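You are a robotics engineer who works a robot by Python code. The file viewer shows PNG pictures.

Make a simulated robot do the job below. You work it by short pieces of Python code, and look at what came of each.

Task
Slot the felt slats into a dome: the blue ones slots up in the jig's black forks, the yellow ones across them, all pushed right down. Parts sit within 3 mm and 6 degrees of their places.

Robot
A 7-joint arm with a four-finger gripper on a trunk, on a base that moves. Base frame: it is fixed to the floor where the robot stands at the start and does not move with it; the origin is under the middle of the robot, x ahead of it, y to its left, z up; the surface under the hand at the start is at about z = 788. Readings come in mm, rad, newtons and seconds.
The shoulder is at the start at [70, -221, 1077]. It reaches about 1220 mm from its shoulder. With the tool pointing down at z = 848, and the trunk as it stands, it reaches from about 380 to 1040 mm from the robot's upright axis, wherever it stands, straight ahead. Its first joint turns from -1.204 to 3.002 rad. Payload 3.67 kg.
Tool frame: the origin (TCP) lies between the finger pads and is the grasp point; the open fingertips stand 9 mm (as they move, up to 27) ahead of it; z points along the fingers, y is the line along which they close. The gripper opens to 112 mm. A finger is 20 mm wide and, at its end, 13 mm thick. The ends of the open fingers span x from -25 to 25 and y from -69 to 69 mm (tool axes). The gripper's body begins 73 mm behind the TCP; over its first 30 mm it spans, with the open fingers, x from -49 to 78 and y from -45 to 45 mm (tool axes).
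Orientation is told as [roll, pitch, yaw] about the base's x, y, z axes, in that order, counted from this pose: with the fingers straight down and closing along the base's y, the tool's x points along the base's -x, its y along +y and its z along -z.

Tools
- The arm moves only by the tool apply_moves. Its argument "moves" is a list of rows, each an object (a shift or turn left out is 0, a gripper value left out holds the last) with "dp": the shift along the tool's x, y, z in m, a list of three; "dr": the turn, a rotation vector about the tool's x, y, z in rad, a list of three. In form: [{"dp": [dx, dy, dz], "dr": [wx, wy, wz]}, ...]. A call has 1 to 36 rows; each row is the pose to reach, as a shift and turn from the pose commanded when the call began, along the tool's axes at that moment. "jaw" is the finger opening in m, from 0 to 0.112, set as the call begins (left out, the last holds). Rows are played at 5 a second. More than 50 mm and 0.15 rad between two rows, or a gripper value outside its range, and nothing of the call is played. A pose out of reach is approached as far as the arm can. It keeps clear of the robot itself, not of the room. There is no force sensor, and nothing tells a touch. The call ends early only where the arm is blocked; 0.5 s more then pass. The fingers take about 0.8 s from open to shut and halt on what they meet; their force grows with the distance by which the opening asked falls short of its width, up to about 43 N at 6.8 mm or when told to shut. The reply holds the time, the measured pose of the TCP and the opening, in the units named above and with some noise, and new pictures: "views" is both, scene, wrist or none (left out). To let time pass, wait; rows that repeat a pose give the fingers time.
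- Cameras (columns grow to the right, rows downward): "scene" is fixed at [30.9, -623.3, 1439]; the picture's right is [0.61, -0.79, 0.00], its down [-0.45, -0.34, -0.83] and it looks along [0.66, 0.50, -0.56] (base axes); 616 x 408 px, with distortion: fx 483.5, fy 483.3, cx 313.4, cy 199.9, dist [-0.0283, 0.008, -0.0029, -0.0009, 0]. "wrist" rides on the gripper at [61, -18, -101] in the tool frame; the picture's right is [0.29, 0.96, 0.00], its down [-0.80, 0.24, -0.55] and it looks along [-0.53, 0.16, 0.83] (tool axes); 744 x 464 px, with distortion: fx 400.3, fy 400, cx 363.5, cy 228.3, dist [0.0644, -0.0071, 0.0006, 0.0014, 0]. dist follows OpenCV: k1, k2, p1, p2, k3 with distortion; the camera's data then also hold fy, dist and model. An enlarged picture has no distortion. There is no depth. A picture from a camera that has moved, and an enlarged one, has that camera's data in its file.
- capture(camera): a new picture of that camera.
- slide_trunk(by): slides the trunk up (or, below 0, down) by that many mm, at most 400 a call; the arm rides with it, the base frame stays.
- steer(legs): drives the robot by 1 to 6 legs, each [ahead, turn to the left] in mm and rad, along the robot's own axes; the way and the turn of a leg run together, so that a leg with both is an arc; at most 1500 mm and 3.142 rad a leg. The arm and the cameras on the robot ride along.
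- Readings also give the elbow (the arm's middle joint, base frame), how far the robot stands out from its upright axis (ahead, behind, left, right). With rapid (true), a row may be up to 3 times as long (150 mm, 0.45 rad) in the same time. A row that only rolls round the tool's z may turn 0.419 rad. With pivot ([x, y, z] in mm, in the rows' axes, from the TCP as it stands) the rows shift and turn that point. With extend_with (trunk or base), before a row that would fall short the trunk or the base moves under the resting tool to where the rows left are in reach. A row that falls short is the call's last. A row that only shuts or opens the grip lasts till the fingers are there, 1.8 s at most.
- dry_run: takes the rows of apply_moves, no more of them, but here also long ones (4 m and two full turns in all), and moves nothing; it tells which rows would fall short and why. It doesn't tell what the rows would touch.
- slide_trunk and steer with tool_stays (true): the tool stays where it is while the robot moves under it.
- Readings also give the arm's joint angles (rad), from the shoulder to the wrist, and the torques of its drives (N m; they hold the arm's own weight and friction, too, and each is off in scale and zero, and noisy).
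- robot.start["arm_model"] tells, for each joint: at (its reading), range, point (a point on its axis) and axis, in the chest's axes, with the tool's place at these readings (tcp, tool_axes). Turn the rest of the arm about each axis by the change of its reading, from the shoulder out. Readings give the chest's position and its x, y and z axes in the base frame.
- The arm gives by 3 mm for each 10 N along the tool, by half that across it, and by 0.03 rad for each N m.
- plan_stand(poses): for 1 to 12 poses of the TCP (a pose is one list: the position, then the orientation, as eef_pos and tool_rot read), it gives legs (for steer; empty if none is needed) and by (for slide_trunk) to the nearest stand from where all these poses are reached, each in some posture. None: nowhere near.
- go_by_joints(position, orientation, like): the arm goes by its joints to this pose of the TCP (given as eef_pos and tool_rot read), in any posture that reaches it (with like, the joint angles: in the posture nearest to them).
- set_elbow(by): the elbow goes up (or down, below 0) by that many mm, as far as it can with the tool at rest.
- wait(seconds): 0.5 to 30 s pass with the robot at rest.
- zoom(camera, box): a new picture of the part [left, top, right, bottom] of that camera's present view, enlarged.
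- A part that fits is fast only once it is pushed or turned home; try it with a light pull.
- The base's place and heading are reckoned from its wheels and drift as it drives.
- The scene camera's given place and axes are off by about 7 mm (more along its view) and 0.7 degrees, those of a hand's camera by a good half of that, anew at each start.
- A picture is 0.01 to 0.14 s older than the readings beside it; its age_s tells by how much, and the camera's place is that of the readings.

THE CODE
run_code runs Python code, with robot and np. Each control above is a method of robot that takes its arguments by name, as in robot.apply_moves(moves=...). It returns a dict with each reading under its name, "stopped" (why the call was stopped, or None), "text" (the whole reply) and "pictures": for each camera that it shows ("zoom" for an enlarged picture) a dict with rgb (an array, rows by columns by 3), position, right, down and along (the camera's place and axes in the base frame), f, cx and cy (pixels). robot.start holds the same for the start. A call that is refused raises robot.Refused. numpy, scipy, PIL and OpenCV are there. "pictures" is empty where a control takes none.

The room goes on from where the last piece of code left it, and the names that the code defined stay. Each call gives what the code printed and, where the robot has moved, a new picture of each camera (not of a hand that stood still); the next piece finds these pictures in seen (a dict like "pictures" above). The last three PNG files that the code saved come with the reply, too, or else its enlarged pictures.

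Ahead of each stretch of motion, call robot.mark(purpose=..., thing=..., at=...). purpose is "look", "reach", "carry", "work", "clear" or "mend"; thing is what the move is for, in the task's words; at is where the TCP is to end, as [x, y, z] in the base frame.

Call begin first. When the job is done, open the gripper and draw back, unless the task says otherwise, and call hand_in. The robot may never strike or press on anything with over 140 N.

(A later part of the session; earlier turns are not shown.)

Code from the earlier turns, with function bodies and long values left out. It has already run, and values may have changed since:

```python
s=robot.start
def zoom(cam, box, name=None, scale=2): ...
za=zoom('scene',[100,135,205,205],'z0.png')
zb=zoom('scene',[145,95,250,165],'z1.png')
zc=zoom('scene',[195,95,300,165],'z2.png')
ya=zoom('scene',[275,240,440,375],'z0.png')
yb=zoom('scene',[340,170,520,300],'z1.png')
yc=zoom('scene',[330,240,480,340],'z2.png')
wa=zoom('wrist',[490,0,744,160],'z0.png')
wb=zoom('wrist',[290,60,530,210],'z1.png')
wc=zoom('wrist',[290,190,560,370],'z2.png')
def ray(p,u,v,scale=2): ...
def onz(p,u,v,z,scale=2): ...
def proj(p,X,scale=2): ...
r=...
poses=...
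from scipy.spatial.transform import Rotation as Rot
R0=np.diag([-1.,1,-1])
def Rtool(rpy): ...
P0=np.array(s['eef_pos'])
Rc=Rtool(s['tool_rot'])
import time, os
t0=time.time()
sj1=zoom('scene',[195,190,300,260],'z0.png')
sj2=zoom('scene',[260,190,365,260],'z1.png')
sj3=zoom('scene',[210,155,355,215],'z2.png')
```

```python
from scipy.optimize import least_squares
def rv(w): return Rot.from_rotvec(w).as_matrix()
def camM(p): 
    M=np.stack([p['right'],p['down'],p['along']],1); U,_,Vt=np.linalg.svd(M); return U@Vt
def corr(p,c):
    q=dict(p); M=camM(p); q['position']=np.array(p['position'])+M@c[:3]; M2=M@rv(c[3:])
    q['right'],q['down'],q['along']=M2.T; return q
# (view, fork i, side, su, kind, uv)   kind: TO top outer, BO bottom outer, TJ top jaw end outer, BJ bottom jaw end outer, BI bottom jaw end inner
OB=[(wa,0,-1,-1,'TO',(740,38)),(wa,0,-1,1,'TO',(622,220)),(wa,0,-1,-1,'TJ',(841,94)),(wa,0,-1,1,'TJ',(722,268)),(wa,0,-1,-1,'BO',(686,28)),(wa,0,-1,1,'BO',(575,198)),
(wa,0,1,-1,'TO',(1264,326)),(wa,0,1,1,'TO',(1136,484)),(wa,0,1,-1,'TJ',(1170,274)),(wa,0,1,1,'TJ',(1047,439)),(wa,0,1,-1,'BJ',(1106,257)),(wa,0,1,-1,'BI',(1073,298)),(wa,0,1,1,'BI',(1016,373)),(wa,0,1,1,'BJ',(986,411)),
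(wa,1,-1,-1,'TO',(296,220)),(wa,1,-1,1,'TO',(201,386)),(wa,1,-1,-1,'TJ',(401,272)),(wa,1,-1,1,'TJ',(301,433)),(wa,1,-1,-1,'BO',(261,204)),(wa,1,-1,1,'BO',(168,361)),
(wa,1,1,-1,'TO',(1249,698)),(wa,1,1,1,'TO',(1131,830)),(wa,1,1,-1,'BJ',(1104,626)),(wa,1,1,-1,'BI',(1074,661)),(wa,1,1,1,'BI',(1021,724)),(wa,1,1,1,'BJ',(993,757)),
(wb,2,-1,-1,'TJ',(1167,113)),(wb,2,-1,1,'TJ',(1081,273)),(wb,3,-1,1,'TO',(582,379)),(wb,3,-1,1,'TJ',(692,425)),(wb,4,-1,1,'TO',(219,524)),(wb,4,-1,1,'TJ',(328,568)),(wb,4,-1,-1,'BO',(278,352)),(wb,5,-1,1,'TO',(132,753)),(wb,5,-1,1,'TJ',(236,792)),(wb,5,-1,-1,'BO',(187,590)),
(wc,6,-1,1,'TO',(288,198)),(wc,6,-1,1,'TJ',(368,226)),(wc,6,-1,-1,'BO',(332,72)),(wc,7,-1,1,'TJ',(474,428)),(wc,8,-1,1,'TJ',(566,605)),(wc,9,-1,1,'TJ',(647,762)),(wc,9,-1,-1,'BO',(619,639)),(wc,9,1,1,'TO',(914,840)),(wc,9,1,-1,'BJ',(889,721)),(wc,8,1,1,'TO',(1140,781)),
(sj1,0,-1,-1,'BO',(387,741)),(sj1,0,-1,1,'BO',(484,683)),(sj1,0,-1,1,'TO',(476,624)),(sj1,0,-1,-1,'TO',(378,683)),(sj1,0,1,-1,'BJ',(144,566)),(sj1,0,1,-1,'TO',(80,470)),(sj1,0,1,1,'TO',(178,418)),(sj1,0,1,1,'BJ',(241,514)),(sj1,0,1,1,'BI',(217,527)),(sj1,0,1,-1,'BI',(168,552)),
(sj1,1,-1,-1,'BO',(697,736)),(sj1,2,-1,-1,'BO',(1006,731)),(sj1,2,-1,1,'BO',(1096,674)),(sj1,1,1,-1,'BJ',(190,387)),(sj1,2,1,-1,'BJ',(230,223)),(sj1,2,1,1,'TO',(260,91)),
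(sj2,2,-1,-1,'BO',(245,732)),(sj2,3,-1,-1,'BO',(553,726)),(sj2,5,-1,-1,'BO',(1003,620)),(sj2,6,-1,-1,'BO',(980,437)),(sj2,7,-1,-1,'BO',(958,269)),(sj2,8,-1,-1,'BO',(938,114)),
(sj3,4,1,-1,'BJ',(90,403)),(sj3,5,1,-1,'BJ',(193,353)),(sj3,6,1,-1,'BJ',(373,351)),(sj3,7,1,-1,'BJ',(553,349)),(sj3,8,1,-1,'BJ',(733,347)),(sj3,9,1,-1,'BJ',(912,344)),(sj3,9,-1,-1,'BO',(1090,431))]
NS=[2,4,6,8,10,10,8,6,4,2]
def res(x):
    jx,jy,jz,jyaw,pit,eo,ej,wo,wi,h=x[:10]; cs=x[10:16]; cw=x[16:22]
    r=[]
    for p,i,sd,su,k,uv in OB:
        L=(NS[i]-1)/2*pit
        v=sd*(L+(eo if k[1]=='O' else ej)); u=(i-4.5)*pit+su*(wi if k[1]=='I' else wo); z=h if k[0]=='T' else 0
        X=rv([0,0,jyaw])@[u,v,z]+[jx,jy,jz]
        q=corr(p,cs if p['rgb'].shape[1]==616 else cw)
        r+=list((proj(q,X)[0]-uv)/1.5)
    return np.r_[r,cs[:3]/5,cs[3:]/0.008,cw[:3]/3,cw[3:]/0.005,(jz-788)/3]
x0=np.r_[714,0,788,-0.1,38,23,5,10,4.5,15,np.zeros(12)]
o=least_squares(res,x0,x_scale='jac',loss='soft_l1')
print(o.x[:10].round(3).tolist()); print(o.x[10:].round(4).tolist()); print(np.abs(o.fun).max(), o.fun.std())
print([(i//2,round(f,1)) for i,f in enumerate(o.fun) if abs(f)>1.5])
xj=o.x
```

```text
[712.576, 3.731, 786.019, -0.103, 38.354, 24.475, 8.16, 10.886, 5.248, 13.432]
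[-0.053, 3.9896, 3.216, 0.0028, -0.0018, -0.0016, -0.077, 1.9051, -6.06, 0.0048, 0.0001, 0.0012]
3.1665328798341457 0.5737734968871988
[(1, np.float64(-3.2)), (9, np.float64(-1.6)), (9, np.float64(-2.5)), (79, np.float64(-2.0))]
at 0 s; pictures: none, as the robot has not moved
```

```python
def onplane(p,u,v,P,n):
    o,d=ray(p,u,v); return o+d*((P-o)@n)/(d@n)
cs=xj[10:16]
def face(p,bl,br,pts,z=786):
    q=corr(p,cs); A=onz(q,*bl,z)
    if br is not None:
        B=onz(q,*br,z); e=(B-A)/np.linalg.norm(B-A); print('A',A,'B',B,'len',np.linalg.norm(B-A),'yaw',np.arctan2(e[1],e[0]))
    else:
        e=np.array([np.cos(-.103),np.sin(-.103),0]); print('A',A)
    n=np.cross([0,0,1],e)
    for uv in pts:
        X=onplane(q,*uv,A,n)-A; print(uv,round(X@e,1),round(X[2],1))
    return A,e,n,q
A,e,n,q=face(za,(565,773),(885,630),[(522,575),(572,541),(580,548),(607,668),(651,649),(625,527),(632,513),(738,469),(747,476),(771,593),(813,574),(795,455),(803,443),(848,430)])
X=onplane(q,495,558,A,e)-A; print('thick',X@n,X[2])
A,e,n,q=face(za,(455,694),None,[(395,452),(443,414),(497,388),(503,376),(608,316),(657,297),(664,285),(765,233),(813,220),(821,208),(917,167),(967,156),(1070,121),(1117,110),(1215,86)])
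A,e,n,q=face(za,(247,542),None,[(190,315),(238,281),(293,263),(298,251),(400,203),(450,188),(557,139),(607,122),(712,93),(762,84),(814,72)])
A,e,n,q=face(za,(1008,572),None,[(975,402),(1017,361),(1048,469),(1086,451),(1063,330),(1160,236),(1197,405)])
A,e,n,q=face(ya,(700,757),None,[(718,614),(1049,300),(739,711),(741,678),(763,654),(761,695),(824,620),(826,596),(851,572),(906,541),(908,513),(929,492),(927,535),(982,466),(984,440),(1004,418),(1001,459)])
X=onplane(q,690,597,A,e)-A; print('thick',X@n,X[2])
A,e,n,q=face(ya,(456,576),None,[(461,432),(943,36),(492,531),(493,501),(515,480),(516,521),(578,452),(580,426),(601,407),(601,447),(886,167),(906,150),(700,205),(800,122),(600,293)])
A,e,n,q=face(ya,(572,663),None,[(583,545),(760,390),(610,620),(612,590),(637,567),(699,505),(721,485)])
```

```text
A [542.6  267.49 786.  ] B [617.28 258.64 786.  ] len 75.20090045704376 yaw -0.11794631797084483
(522, 575) 0.6 47.5
(572, 541) 12.3 50.3
(580, 548) 13.6 48.1
(607, 668) 13.6 19.3
(651, 649) 23.6 19.2
(625, 527) 23.8 48.5
(632, 513) 25.8 50.9
(738, 469) 50.0 50.8
(747, 476) 51.6 48.4
(771, 593) 51.7 20.0
(813, 574) 61.6 20.2
(795, 455) 62.8 48.6
(803, 443) 65.1 50.5
(848, 430) 75.5 49.2
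thick 9.406864524245972 47.64718714987089
A [546.69 310.   786.  ]
(395, 452) -0.2 58.9
(443, 414) 11.4 62.8
(497, 388) 23.8 63.7
(503, 376) 25.6 65.7
(608, 316) 50.5 69.5
(657, 297) 61.9 69.3
(664, 285) 64.0 71.3
(765, 233) 88.6 73.8
(813, 220) 99.9 72.4
(821, 208) 102.3 74.4
(917, 167) 126.1 74.9
(967, 156) 138.3 72.8
(1070, 121) 164.5 71.3
(1117, 110) 176.5 69.5
(1215, 86) 202.1 65.8
A [555.53 396.39 786.  ]
(190, 315) 0.6 56.3
(238, 281) 12.4 59.7
(293, 263) 24.8 59.0
(298, 251) 26.5 61.3
(400, 203) 50.9 63.3
(450, 188) 62.6 62.4
(557, 139) 89.1 64.2
(607, 122) 101.3 63.8
(712, 93) 127.3 61.2
(762, 84) 139.7 58.8
(814, 72) 152.9 56.9
A [648.36 256.01 786.  ]
(975, 402) -0.8 42.8
(1017, 361) 10.6 47.9
(1048, 469) 13.6 19.9
(1086, 451) 23.4 20.2
(1063, 330) 22.6 50.5
(1160, 236) 49.4 62.5
(1197, 405) 52.2 19.3
A [ 472.92 -400.13  786.  ]
(718, 614) 1.2 55.9
(1049, 300) 155.6 55.0
(739, 711) 16.5 3.4
(741, 678) 15.6 17.8
(763, 654) 25.1 18.8
(761, 695) 26.6 0.6
(824, 620) 54.4 6.5
(826, 596) 53.7 17.0
(851, 572) 65.4 16.7
(906, 541) 93.8 5.4
(908, 513) 92.4 18.1
(929, 492) 102.7 18.3
(927, 535) 105.7 -2.1
(982, 466) 132.3 5.1
(984, 440) 130.7 17.3
(1004, 418) 140.8 18.4
(1001, 459) 143.7 -1.0
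thick 8.080894221973432 56.736377672452704
A [ 482.39 -313.93  786.  ]
(461, 432) 0.2 57.9
(943, 36) 230.1 57.9
(492, 531) 15.1 6.0
(493, 501) 15.0 18.5
(515, 480) 24.4 19.5
(516, 521) 25.7 1.4
(578, 452) 52.9 8.2
(580, 426) 53.0 18.9
(601, 407) 62.5 19.4
(601, 447) 63.9 1.6
(886, 167) 206.0 18.3
(906, 150) 217.1 18.2
(700, 205) 103.5 70.9
(800, 122) 151.8 71.7
(600, 293) 58.3 68.1
A [ 477.47 -356.44  786.  ]
(583, 545) 1.4 46.4
(760, 390) 78.9 45.3
(610, 620) 16.0 3.5
(612, 590) 15.9 16.0
(637, 567) 26.7 16.1
(699, 505) 54.1 18.5
(721, 485) 64.2 18.5
at 0 s; pictures: none, as the robot has not moved
```

```python
lib=r'''
import numpy as np, cv2, time, pickle, copy
from PIL import Image
from scipy.spatial.transform import Rotation as Rot
NS=[2,4,6,8,10,10,8,6,4,2]
R0=np.diag([-1.,1,-1])
def rv(w):
    w=np.asarray(w,float); a=np.sqrt(w@w)
    K=np.array([[0,-w[2],w[1]],[w[2],0,-w[0]],[-w[1],w[0],0]])
    if a<1e-9: return np.eye(3)+K
    return np.eye(3)+np.sin(a)/a*K+(1-np.cos(a))/a/a*K@K
def Rz(a): return rv([0,0,a])
def Rtool(rpy): return Rot.from_euler('xyz',rpy).as_matrix()@R0
def camM(p):
    M=np.stack([p['right'],p['down'],p['along']],1); U,_,Vt=np.linalg.svd(M); return U@Vt
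def earclip(Q):
    idx=list(range(len(Q))); T=[]
    ar=sum(Q[i-1][0]*Q[i][1]-Q[i][0]*Q[i-1][1] for i in idx)
    if ar<0: idx=idx[::-1]
    cr=lambda a,b,c:(b[0]-a[0])*(c[1]-a[1])-(b[1]-a[1])*(c[0]-a[0])
    while len(idx)>3:
        for k in range(len(idx)):
            a,b,c=idx[k-1],idx[k],idx[(k+1)%len(idx)]
            if cr(Q[a],Q[b],Q[c])<=1e-9: continue
            if any(cr(Q[a],Q[b],Q[m])>=-1e-9 and cr(Q[b],Q[c],Q[m])>=-1e-9 and cr(Q[c],Q[a],Q[m])>=-1e-9 for m in idx if m not in(a,b,c)): continue
            T.append((a,b,c)); idx.pop(k); break
        else: idx.pop(0)
    T.append(tuple(idx)); return T
def prismV(Q,y0,y1):
    Q=np.asarray(Q,float); n=len(Q); V=np.zeros((2*n,3)); V[:n,0]=V[n:,0]=Q[:,0]; V[:n,2]=V[n:,2]=Q[:,1]; V[:n,1]=y0; V[n:,1]=y1; return V
def prismT(Q):
    Q=np.asarray(Q,float); n=len(Q); E=[]; T=[]
    for i in range(n):
        j=(i+1)%n; E+=[(i,j),(n+i,n+j)]
        a=Q[i]-Q[i-1]; b=Q[j]-Q[i]
        if a@b/np.linalg.norm(a)/np.linalg.norm(b)<0.93: E.append((i,n+i))
        T+=[(i,j,n+j),(i,n+j,n+i)]
    for t in earclip(Q): T+=[t,tuple(n+k for k in t)]
    return np.array(E),np.array(T)
def ztop(P,u,v): return P['H']-P['R']+np.sqrt(P['R']**2-u*u-v*v)
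def profile(P,col,n):
    p=P['pit']; u=(5.5-n/2)*p; c=(np.arange(n)-(n-1)/2)*p; L=c[-1]+P['ext']; Q=[]
    if col=='b':
        w=P['sw']/2; k=P['cb']; kz=P['cbz']; Q=[(-L,0),(L,0),(L,ztop(P,u,L))]
        for s in c[::-1]:
            Q+=[(s+w+k,ztop(P,u,s+w+k)),(s+w,ztop(P,u,s+w)-kz),(s+w,P['sb']),(s-w,P['sb']),(s-w,ztop(P,u,s-w)-kz),(s-w-k,ztop(P,u,s-w-k))]
        Q+=[(-L,ztop(P,u,L))]
    else:
        w=P['yw']/2; k=P['yc']; kz=P['ycz']; Q=[(-L,0)]
        for s in c: Q+=[(s-w-k,0),(s-w,kz),(s-w,P['yh']),(s+w,P['yh']),(s+w,kz),(s+w+k,0)]
        Q+=[(L,0)]+[(s,ztop(P,u,s)) for s in np.linspace(L,-L,2*n+1)]
    return Q
SHB=['pit','th','ext','sw','sb','H','R','cb','cbz']; SHY=['pit','th','ext','yw','yh','H','R','yc','ycz']
P6=['x','y','z','rx','ry','yaw']
def pose6(P,nm):
    return Rz(P[nm+'.yaw'])@rv([P[nm+'.rx'],P[nm+'.ry'],0]),np.array([P[nm+'.x'],P[nm+'.y'],P[nm+'.z']])
def set6(P,nm,v):
    for k,a in zip(P6,v): P[nm+'.'+k]=float(a)
def get6(P,nm): return np.array([P[nm+'.'+k] for k in P6])
def to6(R,t):
    yaw=np.arctan2(R[1,0],R[0,0])
    for _ in range(4):
        w=Rot.from_matrix(Rz(-yaw)@R).as_rotvec(); yaw+=w[2]
    return np.r_[t,w[0],w[1],yaw]
_topo={}
class Slat:
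    fit=True
    def __init__(s,P,nm,col,n):
        s.nm=nm; s.col=col; s.n=n; s.deps=(SHB if col=='b' else SHY)+[nm+'.'+k for k in P6]
        if (col,n) not in _topo: _topo[col,n]=prismT(profile(P,col,n))
        s.E,s.T=_topo[col,n]
    def V(s,P):
        R,t=pose6(P,s.nm); return prismV(profile(P,s.col,s.n),-P['th']/2,P['th']/2)@R.T+t
class Jig:
    fit=True; col='k'; nm='jig'
    deps=['pit','fj','fe','fo','wo','wi','fh','fc','fcz']+['jig.'+k for k in P6]
    def parts(s,P):
        for i,n in enumerate(NS):
            u=(i-4.5)*P['pit']; L=(n-1)/2*P['pit']; wo,wi,h=P['wo'],P['wi'],P['fh']
            for sd in(-1,1):
                yield [(u-wo,0),(u+wo,0),(u+wo,h),(u-wo,h)],sd*(L+P['fe']),sd*(L+P['fo'])
                for su in(-1,1):
                    yield [(u+su*wi,0),(u+su*wo,0),(u+su*wo,h),(u+su*(wi+P['fc']),h),(u+su*wi,h-P['fcz'])],sd*(L+P['fj']),sd*(L+P['fe'])
    def __init__(s,P):
        E=[];T=[];o=0
        for Q,a,b in s.parts(P):
            e,t=prismT(Q); E.append(e+o); T.append(t+o); o+=2*len(Q)
        s.E=np.vstack(E); s.T=np.vstack(T)
    def V(s,P):
        R,t=pose6(P,'jig'); return np.vstack([prismV(*a) for a in s.parts(P)])@R.T+t
class Lines:
    fit=True; col='l'; nm='lines'; deps=['pit','lw','lz','fj']+['jig.'+k for k in P6]
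    def __init__(s,P): s.E=np.arange(40).reshape(20,2); s.T=np.zeros((0,3),int)
    def V(s,P):
        R,t=pose6(P,'jig'); V=[]
        for i,n in enumerate(NS):
            u=(i-4.5)*P['pit']; L=(n-1)/2*P['pit']+P['fj']
            for su in(-1,1): V+=[(u+su*P['lw']/2,-L,P['lz']),(u+su*P['lw']/2,L,P['lz'])]
        return np.array(V)@R.T+t
class Occ:
    fit=False; deps=[]; nm='occ'; col='o'
    def __init__(s,hulls):
        from scipy.spatial import ConvexHull
        V=[];T=[];o=0
        for h in hulls: h=np.asarray(h,float); V.append(h); T.append(ConvexHull(h).simplices+o); o+=len(h)
        s._V=np.vstack(V); s.T=np.vstack(T); s.E=np.zeros((0,2),int)
    def V(s,P): return s._V
def box(x0,x1,y0,y1,z0,z1): return np.array([[x,y,z] for x in(x0,x1) for y in(y0,y1) for z in(z0,z1)],float)
C6=['0','1','2','3','4','5']
def g6(P,nm): return np.array([P.get(nm+'.'+k,0.) for k in C6])
class View:
    # st: name of the station (tool pose noise), for the wrist camera
    def __init__(s,pic,cam,objs,st=None):
        s.p=pic; s.cam=cam; s.objs=objs; s.st=st; s.M=camM(pic); s.o=np.array(pic['position'],float)
        s.deps=[cam+'.'+k for k in C6]+([st+'.'+k for k in C6] if st else []); s.obs=[]
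    def pose(s,P):
        c=g6(P,s.cam); o=s.o+s.M@c[:3]; M=s.M@rv(c[3:])
        if s.st:
            c=g6(P,s.st); piv=STN[s.st]['pos']; R=rv(c[3:]); o=piv+R@(o-piv)+c[:3]; M=R@M
        return o,M
    def proj(s,P,X,depth=False):
        o,M=s.pose(P); C=(np.atleast_2d(X)-o)@M; z=np.maximum(C[:,2],1.)
        uv=C[:,:2]/z[:,None]*s.p['f']+[s.p['cx']+P.get('pp',0),s.p['cy']+P.get('pp',0)]
        return (uv,C[:,2]) if depth else uv
    def ray(s,P,u,v,scale=1):
        u=(u+.5)/scale-.5; v=(v+.5)/scale-.5; o,M=s.pose(P)
        d=M@[(u-s.p['cx']-P.get('pp',0))/s.p['f'],(v-s.p['cy']-P.get('pp',0))/s.p['f'],1]; return o,d/np.linalg.norm(d)
    def samples(s,P,step=6.):
        h,w=s.p['rgb'].shape[:2]; S=[]; tri=[]
        for oi,ob in enumerate(s.objs):
            V=ob.V(P); uv,z=s.proj(P,V,True)
            if len(ob.T):
                t=uv[ob.T]; tz=z[ob.T]; k=(t[:,:,0].max(1)>0)&(t[:,:,0].min(1)<w)&(t[:,:,1].max(1)>0)&(t[:,:,1].min(1)<h)&(tz.min(1)>2)
                tri.append((t[k],tz[k]))
            if not len(ob.E): continue
            a,b=uv[ob.E[:,0]],uv[ob.E[:,1]]; ln=np.linalg.norm(b-a,axis=1)
            k=(np.maximum(a,b)>0).all(1)&(np.minimum(a,b)<[w,h]).all(1)&(z[ob.E].min(1)>20)&(ln>1)
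            for e in np.nonzero(k)[0]:
                m=int(min(3000,max(1,ln[e]/step))); t=(np.arange(m)+.5)/m
                za,zb=z[ob.E[e]]; t3=t*za/(t*za+(1-t)*zb)
                q=a[e]+t[:,None]*(b[e]-a[e]); d=(b[e]-a[e])/ln[e]
                ok=(q>1).all(1)&(q<[w-2,h-2]).all(1)
                if ok.any(): S.append(np.c_[np.full(m,oi),np.full(m,e),t3,q,np.full(m,-d[1]),np.full(m,d[0]),za+t3*(zb-za),np.minimum(t,1-t)*ln[e]][ok])
        if not S: return np.zeros((0,9))
        S=np.vstack(S); vis=np.ones(len(S),bool); q=S[:,3:5]; zz=S[:,7]
        for t,tz in tri:
            for k in range(len(t)):
                A,B,C=t[k]; lo=t[k].min(0); hi=t[k].max(0)
                i=np.nonzero(vis&(q[:,0]>lo[0])&(q[:,0]<hi[0])&(q[:,1]>lo[1])&(q[:,1]<hi[1]))[0]
                if not len(i): continue
                det=(B[0]-A[0])*(C[1]-A[1])-(B[1]-A[1])*(C[0]-A[0])
                if abs(det)<1e-6: continue
                d=q[i]-A; l1=(d[:,0]*(C[1]-A[1])-d[:,1]*(C[0]-A[0]))/det; l2=((B[0]-A[0])*d[:,1]-(B[1]-A[1])*d[:,0])/det; l0=1-l1-l2
                ins=(l0>-1e-7)&(l1>-1e-7)&(l2>-1e-7); zi=1/np.maximum(l0/tz[k,0]+l1/tz[k,1]+l2/tz[k,2],1e-9)
                vis[i[ins&(zi<zz[i]-0.25)]]=False
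        return S[vis]
    def detect(s,P,rad=4.,step=6.,thr=5.,only=None,sep=True):
        from scipy.spatial import cKDTree
        S=s.samples(P,step); s.obs=[]; s.S=S
        if not len(S): return
        keep=np.array([s.objs[int(i)].fit and (only is None or s.objs[int(i)].nm in only) for i in S[:,0]])&(S[:,8]>2.5)
        if not keep.any(): return
        # nearest other parallel edge on each side limits the search
        lo=np.full(len(S),-rad); hi=np.full(len(S),rad); tr=cKDTree(S[:,3:5])
        pr=tr.query_pairs(2*rad+step,output_type='ndarray')
        if len(pr):
            pr=np.vstack([pr,pr[:,::-1]]); i,j=pr.T; d=S[j,3:5]-S[i,3:5]; dn=(d*S[i,5:7]).sum(1); dt=np.abs(d[:,0]*S[i,6]-d[:,1]*S[i,5])
            k=((S[i,0]!=S[j,0])|(S[i,1]!=S[j,1]))&(dt<step*0.6)&(np.abs((S[i,5:7]*S[j,5:7]).sum(1))>0.9)&(np.abs(dn)>0.5)
            np.minimum.at(hi,i[k&(dn>0)],dn[k&(dn>0)]/2); np.maximum.at(lo,i[k&(dn<0)],dn[k&(dn<0)]/2)
            if sep: keep&=(hi>1.2)&(lo<-1.2)
            else: lo[:]=-rad; hi[:]=rad
        S=S[keep]; lo=lo[keep]; hi=hi[keep]
        if not len(S): return
        if not hasattr(s,'img'): s.img=cv2.GaussianBlur(s.p['rgb'],(0,0),0.6)
        img=s.img.astype(np.float32); r=np.arange(-rad-1.5,rad+1.51,0.5); N=S[:,5:7]; Tn=np.c_[N[:,1],-N[:,0]]; pr=0
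        for t in(-2,-1,0,1,2):
            q=S[:,None,3:5]+r[None,:,None]*N[:,None]+t*Tn[:,None]
            pr=pr+cv2.remap(img,q[...,0].astype(np.float32),q[...,1].astype(np.float32),cv2.INTER_LINEAR,borderMode=cv2.BORDER_REPLICATE)/5
        g=np.linalg.norm(pr[:,2:]-pr[:,:-2],axis=2); rr=r[1:-1]
        pk=np.zeros_like(g,bool); pk[:,1:-1]=(g[:,1:-1]>=g[:,:-2])&(g[:,1:-1]>g[:,2:])
        sc=g*pk*(rr>=lo[:,None])*(rr<=hi[:,None])*np.exp(-.5*(rr/(rad*0.9))**2); k=sc.argmax(1); ii=np.arange(len(S)); ok=(sc[ii,k]>0)&(g[ii,k]>thr); k=np.clip(k,1,len(rr)-2)
        a,b,c=g[ii,k-1],g[ii,k],g[ii,k+1]; off=rr[k]+0.5*np.clip(0.5*(a-c)/np.minimum(a-2*b+c,-1e-6),-.5,.5)
        Q=S[:,3:5]+off[:,None]*N; wt=np.clip(b/25,0.25,1)
        # polarity: which side is brighter (used for the bias term)
        pol=np.sign((pr[ii,k+2]-pr[ii,k]).sum(1))
        for oi in np.unique(S[ok,0]).astype(int):
            m=ok&(S[:,0]==oi); s.obs.append((s.objs[oi],S[m,1].astype(int),S[m,2],Q[m],N[m],wt[m],pol[m]))
    def resid(s,P,o,V=None):
        ob,e,t,Q,N,wt,pol=o
        if V is None: V=ob.V(P)
        X=V[ob.E[e,0]]*(1-t[:,None])+V[ob.E[e,1]]*t[:,None]
        return ((s.proj(P,X)-Q)*N).sum(1)+pol*P.get('bias.'+s.cam,0.)
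    def draw(s,P,name=None,scale=2,det=False,crop=None):
        S=s.samples(P,3.); im=cv2.resize(s.p['rgb'],None,fx=scale,fy=scale,interpolation=cv2.INTER_CUBIC)
        for q in S[:,3:5]: cv2.circle(im,tuple(np.round(((q+.5)*scale-.5)*16).astype(int).tolist()),12,(255,40,40),-1,cv2.LINE_AA,4)
        if det:
            for o in s.obs:
                for q in o[3]: cv2.circle(im,tuple(np.round(((q+.5)*scale-.5)*16).astype(int).tolist()),14,(0,255,0),-1,cv2.LINE_AA,4)
        if name: Image.fromarray(im).save(name)
        return im
if 'STN' not in globals(): STN={}
def stepof(k):
    e=k.split('.')[-1]
    return 1e-5 if e in('rx','ry','yaw','3','4','5') else 1e-2
def solve(P,views,free,prior,it=3,sig=0.5,c=1.5,extra=None,dec=3.):
    # prior: name->(mean,sd); dec: samples are correlated, so they count less
    ix={k:i for i,k in enumerate(free)}; n=len(free)
    for k in free: P.setdefault(k,0.)
    for _ in range(it):
        Hs=np.zeros((n,n)); g=np.zeros(n); allr=[]; cache={}
        def VV(ob,k):
            key=(id(ob),k if k in ob.deps else None)
            if key not in cache: cache[key]=ob.V(P)
            return cache[key]
        for v in views:
            for o in v.obs:
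                ob=o[0]; r=v.resid(P,o,VV(ob,None)); allr.append(r)
                ks=[k for k in dict.fromkeys(list(ob.deps)+v.deps+['pp','bias.'+v.cam]) if k in ix]
                if not ks: continue
                J=np.zeros((len(r),len(ks)))
                for j,k in enumerate(ks):
                    h=stepof(k); P[k]+=h; J[:,j]=(v.resid(P,o,VV(ob,k))-r)/h; P[k]-=h
                w=o[5]/(1+(r/sig/c)**2)/sig**2/dec; ii=[ix[k] for k in ks]
                Hs[np.ix_(ii,ii)]+=J.T@(J*w[:,None]); g[ii]+=J.T@(w*r)
        for k in free:
            m,sd=prior.get(k,(P[k],0.05 if stepof(k)<1e-3 else 20.)); Hs[ix[k],ix[k]]+=1/sd**2; g[ix[k]]+=(P[k]-m)/sd**2
        for fn,deps in (extra or []):
            r=fn(P); ks=[k for k in deps if k in ix]; J=np.zeros((len(r),len(ks)))
            for j,k in enumerate(ks):
                h=stepof(k); P[k]+=h; J[:,j]=(fn(P)-r)/h; P[k]-=h
            ii=[ix[k] for k in ks]; Hs[np.ix_(ii,ii)]+=J.T@J; g[ii]+=J.T@r
        d=-np.linalg.solve(Hs,g)
        for k in free: P[k]+=float(d[ix[k]])
    r=np.concatenate(allr) if allr else np.zeros(1)
    return dict(n=len(r),mad=float(np.median(np.abs(r))*1.48),sd=dict(zip(free,np.sqrt(np.diag(np.linalg.inv(Hs))))))
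def show(P,keys,sd=None):
    print('  '.join(f"{k}={P[k]:.{4 if stepof(k)<1e-3 else 2}f}"+(f"({sd[k]:.{4 if stepof(k)<1e-3 else 2}f})" if sd and k in sd else '') for k in keys))
'''
open('lib.py','w').write(lib); exec(lib)
P=dict(pit=38.35,th=9.,ext=19.2,sw=10.,sb=19.7,H=85.5,R=450.,cb=2.,cbz=2.,yw=10.,yh=19.,yc=1.5,ycz=5.,fj=8.2,fe=20.4,fo=24.5,wo=10.9,wi=5.25,fh=13.5,fc=2.5,fcz=2.5,lw=4.,lz=0.2,pp=0.)
set6(P,'jig',[*xj[:3],0,0,xj[3]])
for k in range(6): P[f'scene.{k}']=xj[10+k]; P[f'wrist.{k}']=xj[16+k]
jig=Jig(P); lines=Lines(P)
Vs=[View(p,'scene',[jig,lines]) for p in(sj1,sj2,sj3)]+[View(p,'wrist',[jig,lines]) for p in(wa,wb,wc)]
prior={}
for k in range(3): prior[f'scene.{k}']=(0,5); prior[f'scene.{k+3}']=(0,.008); prior[f'wrist.{k}']=(0,3); prior[f'wrist.{k+3}']=(0,.005)
prior['jig.z']=(788,3); prior['pp']=(0,.5)
FJ=['pit','fj','fe','fo','wo','wi','fh','fc','fcz','lw','lz','jig.x','jig.y','jig.z','jig.yaw']; FC=[f'{c}.{k}' for c in('scene','wrist') for k in range(6)]
t0=time.time()
for rad in(4,3,2):
    for v in Vs: v.detect(P,rad)
    o=solve(P,Vs,FJ+FC+['bias.scene','bias.wrist'],prior); print(o['n'],o['mad'],time.time()-t0)
show(P,FJ+FC+['bias.scene','bias.wrist'],o['sd'])
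Vs[0].draw(P,'z0.png'); Vs[3].draw(P,'z1.png');
```

```text
6461 0.19808039482211418 0.755964994430542
6614 0.19771915040092786 1.417287826538086
6581 0.19495804297300987 2.2151565551757812
pit=38.37(0.23)  fj=8.19(0.06)  fe=20.01(0.12)  fo=24.64(0.15)  wo=11.03(0.07)  wi=5.02(0.04)  fh=13.91(0.09)  fc=2.22(0.04)  fcz=1.64(0.06)  lw=4.21(0.03)  lz=-0.04(0.03)  jig.x=713.87(3.32)  jig.y=4.22(3.35)  jig.z=785.03(2.44)  jig.yaw=-0.1034(0.0038)  scene.0=0.89(3.18)  scene.1=4.83(2.19)  scene.2=4.80(4.51)  scene.3=0.0037(0.0002)  scene.4=-0.0023(0.0031)  scene.5=-0.0013(0.0021)  wrist.0=0.14(2.65)  wrist.1=2.54(2.64)  wrist.2=-4.77(2.16)  wrist.3=0.0047(0.0002)  wrist.4=-0.0001(0.0021)  wrist.5=0.0019(0.0032)  bias.scene=-0.12(0.02)  bias.wrist=-0.04(0.02)
at 0 s; pictures: z0.png, z1.png
```

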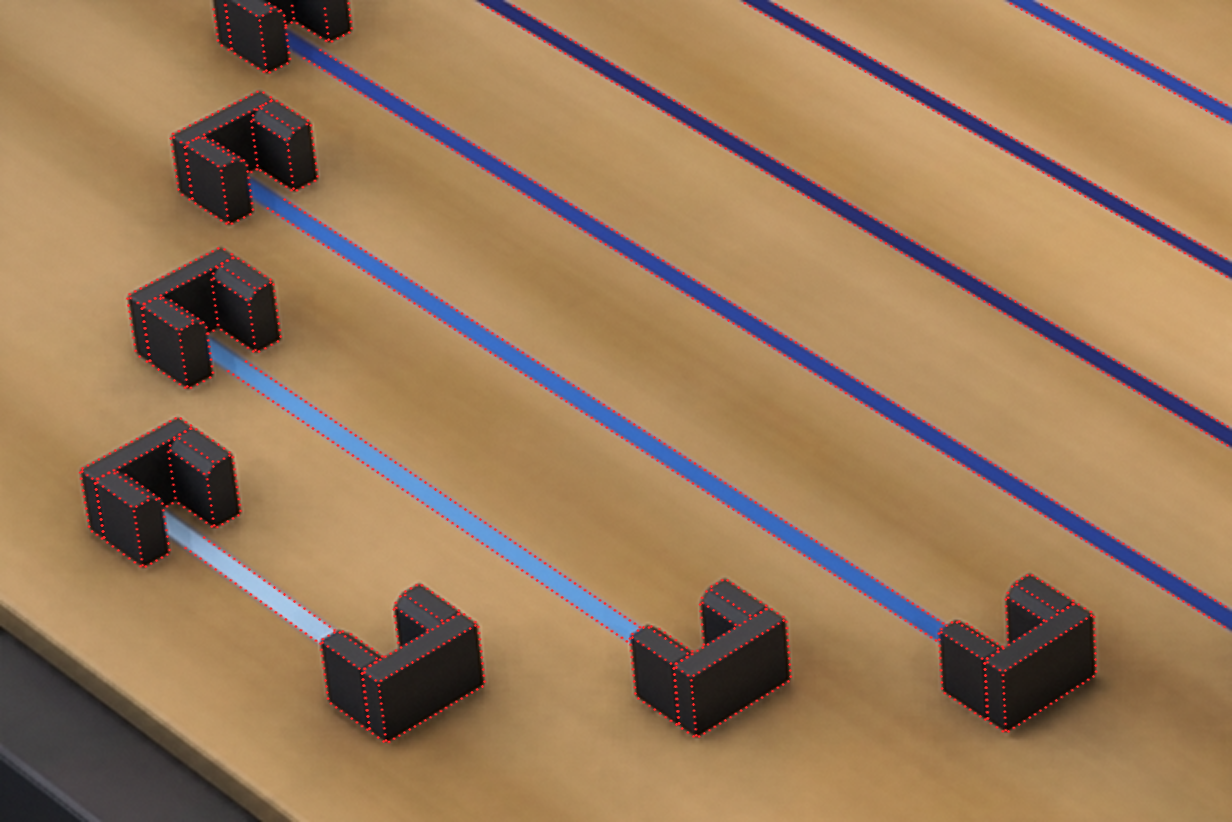

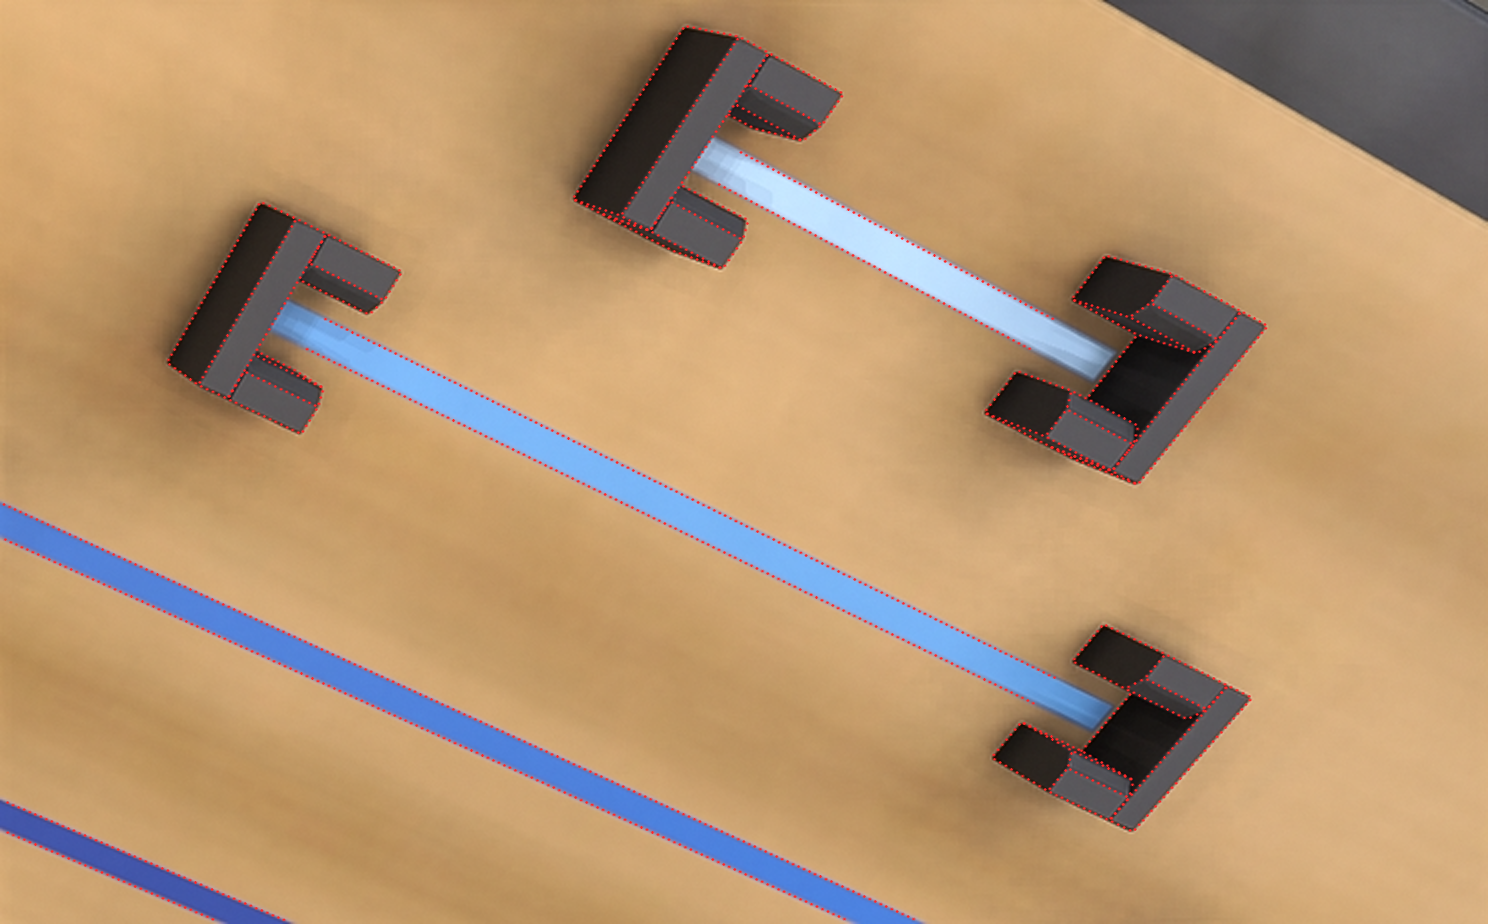

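```python
e=np.array([np.cos(-.1034),np.sin(-.1034),0]); nn=np.cross([0,0,1],e)
SL={}
for col,A0,rows,sg in(('b',np.array([542.9,267.5,785]),[(2,10),(6,6),(4,8),(4,8),(2,10)],1),('y',np.array([491.3,-227.5,785]),[(4,8),(2,10),(6,6),(2,10),(4,8)],-1)):
    for r,(n1,n2) in enumerate(rows):
        A=A0+nn*(sg*r*43.3+4.5)
        for k,(n,sc) in enumerate(((n1,n1*P['pit']/2),(n2,n1*P['pit']+30+n2*P['pit']/2))):
            nm=f'{col}{r}{"nf"[k]}'; set6(P,nm,[*(A+e*sc),0,0,-.1034]); SL[nm]=Slat(P,nm,col,n)
def grip_hulls(pos,R,w,tip=None,m=2.):
    # crude gripper in the base frame (occluder)
    if tip is None: tip=np.interp(w,[0,40,80,112],[27,26,20,9])
    H=[box(-49-m,78+m,-45-m,45+m,-260,-73+m),box(35,100,-50,15,-140,-85)]
    for sy in(-1,1):
        y=lambda a,b:sorted((sy*a,sy*b))
        H.append(box(-25-m,25+m,*y(w/2-0.3,w/2+15+m),tip-48,tip+m))
        H.append(np.vstack([box(-25-m,25+m,*y(w/2-0.3,w/2+22+m),tip-66,tip-40),box(-25-m,25+m,*y(8,40),-85,-65)]))
    return [h@R.T+pos for h in H]
G0=Occ(grip_hulls(np.array(s['eef_pos']),Rtool(s['tool_rot']),112))
ALL=[jig,lines]+list(SL.values())
Vr=[View(p,'scene',ALL+[G0]) for p in(za,zb,zc,ya,yb,yc)]
Vr[0].draw(P,'z0.png'); Vr[2].draw(P,'z1.png'); Vr[4].draw(P,'z2.png');
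```

```text
at 0 s; pictures: z0.png, z1.png, z2.png
```

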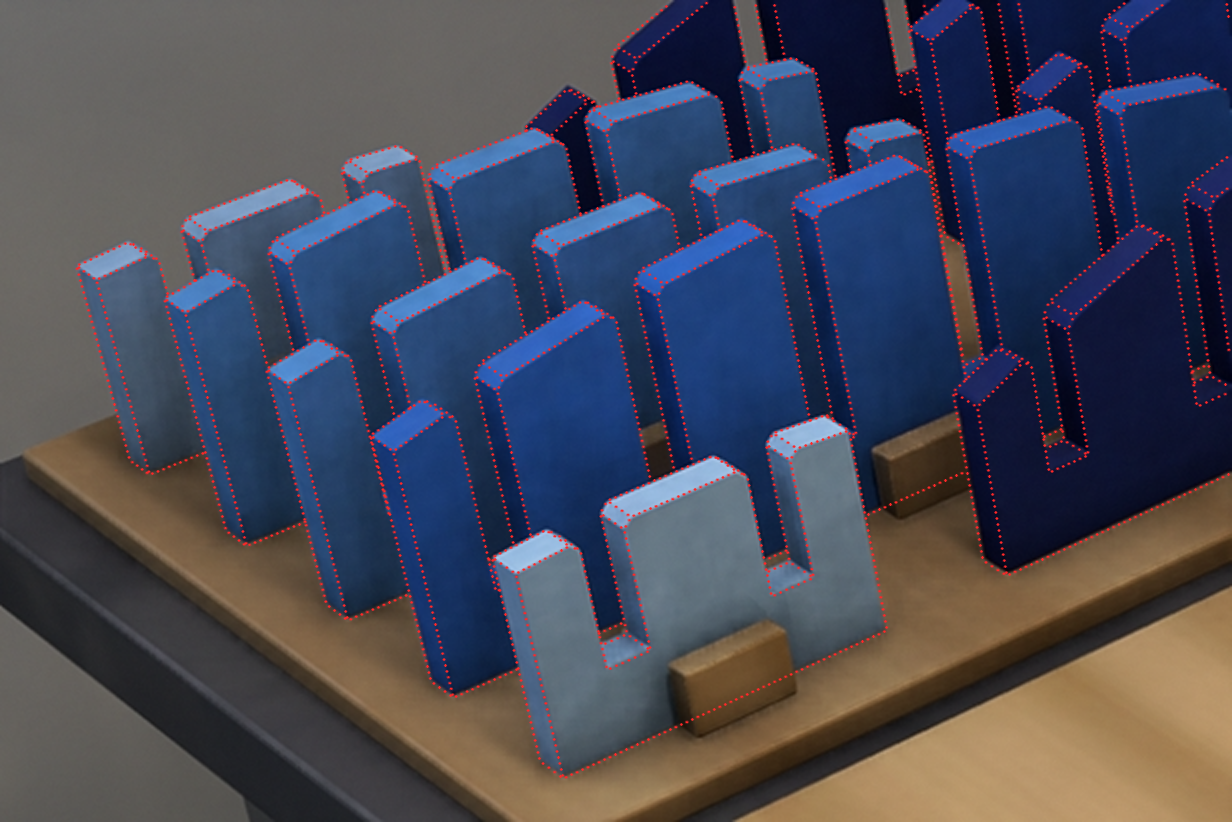

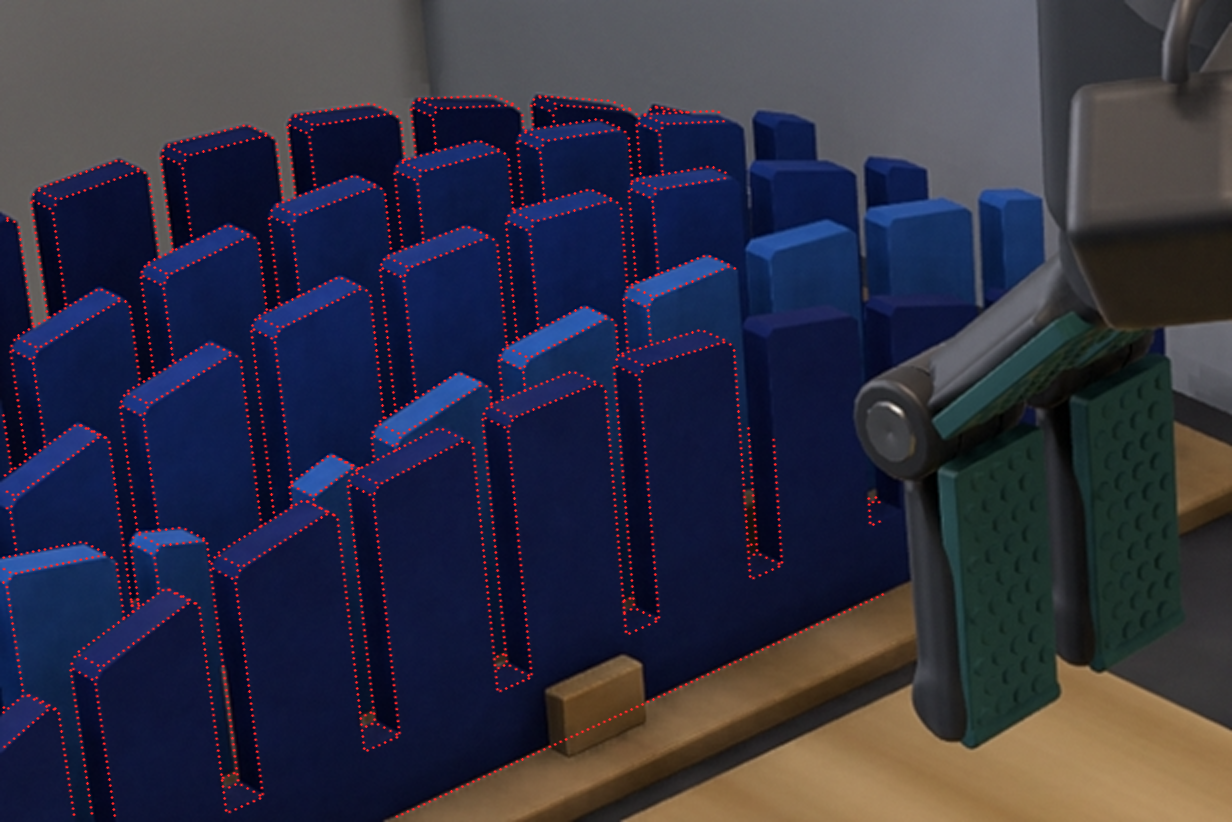

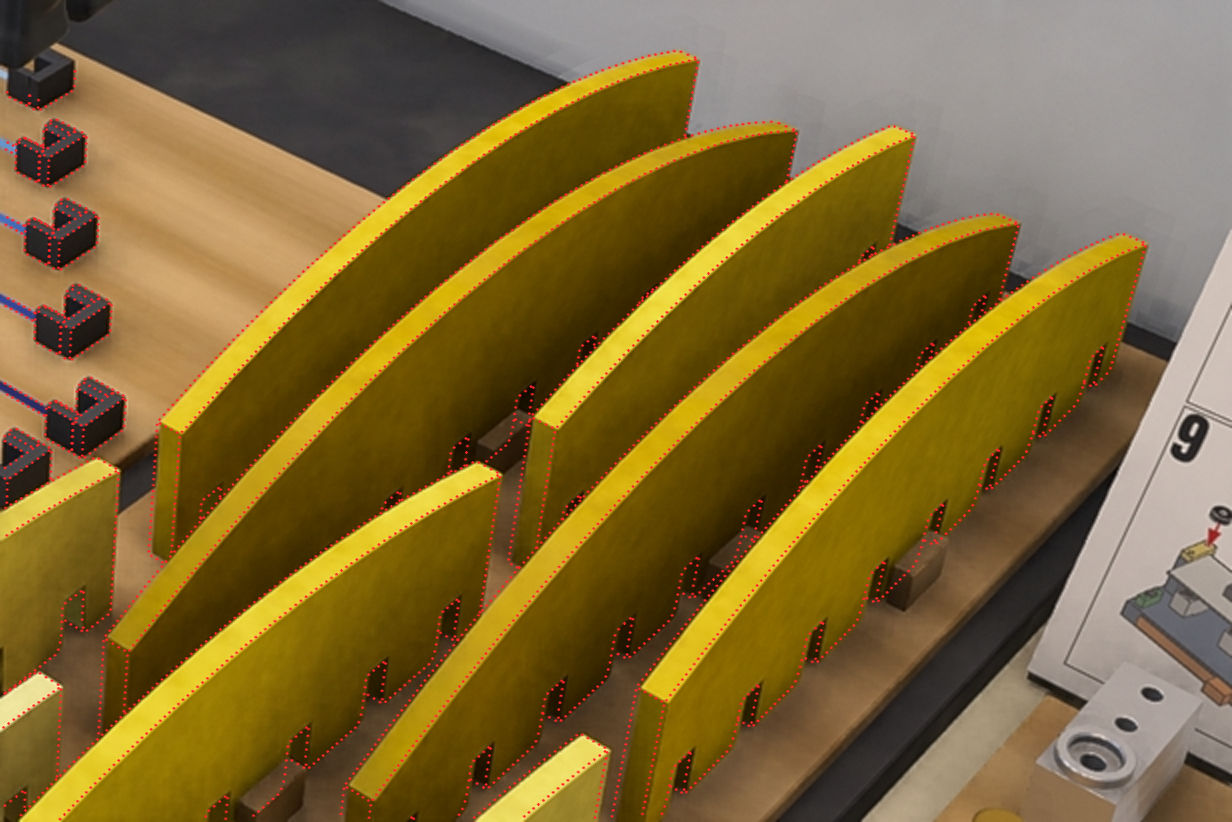

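```python
def blocks():
    H=[]
    for nm in SL:
        R,t=pose6(P,nm)
        for sy in(-1,1): H.append(box(-13.5,13.5,sy*4.7,sy*14,0,15)@R.T+t)
    return Occ(H)
BL=blocks()
yd=zoom('scene',[360,300,440,365],'z0.png'); ye=zoom('scene',[285,255,365,340])
Vr=[View(p,'scene',ALL+[G0,BL]) for p in(za,zb,zc,ya,yb,yc,yd,ye)]
Vs=[View(p,'scene',ALL+[G0,BL]) for p in(sj1,sj2,sj3)]+[View(p,'wrist',ALL+[G0,BL]) for p in(wa,wb,wc)]
wd=zoom('wrist',[0,0,330,200]); Vs.append(View(wd,'wrist',ALL+[G0,BL]))
FS=['th','ext','sw','sb','H','R','cb','cbz','yw','yh','yc','ycz']
FSL=[f'{nm}.{k}' for nm in SL for k in P6]
for nm in SL: prior[nm+'.rx']=(0,.01); prior[nm+'.ry']=(0,.0005)
prior['R']=(450,50)
P['rz']=785.
def flat(P): return np.array([(P[nm+'.z']-P['rz'])/0.05 for nm in SL])
t0=time.time()
for rad in(3,2.5,2):
    for v in Vs+Vr: v.detect(P,rad)
    o=solve(P,Vs+Vr,FJ+FC+FS+FSL+['rz','bias.scene','bias.wrist'],prior,extra=[(flat,['rz']+[nm+'.z' for nm in SL])]); print(o['n'],o['mad'],time.time()-t0)
show(P,FJ+FC+FS+['rz','bias.scene','bias.wrist'],o['sd'])
for nm in SL: print(nm,SL[nm].n,get6(P,nm)[:3],get6(P,nm)[3:].round(4).tolist())
Vr[6].draw(P,'z1.png'); Vs[-1].draw(P,'z2.png');
```

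```text
12991 0.2098405978046634 5.160637140274048
13508 0.20451892762197285 10.170698165893555
13192 0.20094289497947626 15.22861933708191
pit=38.55(0.19)  fj=8.28(0.07)  fe=20.17(0.12)  fo=24.77(0.13)  wo=11.07(0.06)  wi=5.10(0.05)  fh=13.96(0.08)  fc=1.56(0.07)  fcz=1.66(0.07)  lw=4.22(0.03)  lz=0.00(0.04)  jig.x=716.85(3.81)  jig.y=5.78(3.80)  jig.z=788.17(2.31)  jig.yaw=-0.1059(0.0045)  scene.0=-0.07(4.05)  scene.1=0.53(2.70)  scene.2=0.00(4.71)  scene.3=0.0038(0.0002)  scene.4=-0.0005(0.0037)  scene.5=0.0002(0.0025)  wrist.0=0.00(3.00)  wrist.1=0.00(3.00)  wrist.2=0.00(3.00)  wrist.3=0.0000(0.0050)  wrist.4=0.0000(0.0050)  wrist.5=0.0000(0.0050)  th=8.92(0.05)  ext=19.19(0.10)  sw=10.16(0.06)  sb=20.02(0.13)  H=85.89(0.43)  R=447.93(2.40)  cb=1.72(0.05)  cbz=2.02(0.05)  yw=10.39(0.08)  yh=20.86(0.13)  yc=1.14(0.08)  ycz=2.62(1.04)  rz=787.55(2.31)  bias.scene=-0.12(0.01)  bias.wrist=-0.04(20.00)
b0n 2 [585.31 272.4  787.56] [-0.0045, 0.0001, -0.1048]
b0f 10 [845.72 244.81 787.56] [0.001, -0.0004, -0.1067]
b1n 6 [666.48 307.71 787.55] [0.0036, 0.0002, -0.1063]
b1f 6 [926.82 279.89 787.55] [0.0032, 0.0, -0.1062]
b2n 4 [632.76 355.2  787.55] [0.0052, 0.0, -0.1063]
b2f 8 [893.2  327.73 787.55] [0.0046, 0.0, -0.1052]
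b3n 4 [637.39 398.65 787.55] [0.005, 0.0, -0.1063]
b3f 8 [897.82 371.12 787.55] [0.0043, 0.0002, -0.1059]
b4n 2 [603.86 446.3  787.56] [-0.0003, 0.0, -0.108]
b4f 10 [864.21 418.45 787.55] [0.0007, -0.0001, -0.1064]
y0n 4 [ 570.85 -230.21  787.55] [0.0022, -0.0002, -0.1072]
y0f 8 [ 831.13 -258.02  787.55] [-0.0009, -0.0001, -0.1057]
y1n 2 [ 528.   -269.57  787.56] [-0.0027, -0.0001, -0.1078]
y1f 10 [ 788.54 -297.26  787.55] [0.0009, 0.0001, -0.1063]
y2n 6 [ 600.06 -321.18  787.56] [-0.0002, -0.0, -0.1056]
y2f 6 [ 860.24 -348.95  787.55] [-0.0016, -0.0, -0.1062]
y3n 2 [ 518.83 -356.5   787.56] [-0.0029, 0.0001, -0.105]
y3f 10 [ 779.24 -384.13  787.56] [-0.0002, 0.0, -0.1062]
y4n 4 [ 552.52 -404.    787.55] [-0.0002, -0.0002, -0.1056]
y4f 8 [ 813.02 -431.62  787.55] [-0.0005, 0.0, -0.1059]
at 0 s; pictures: z0.png, z1.png, z2.png
```

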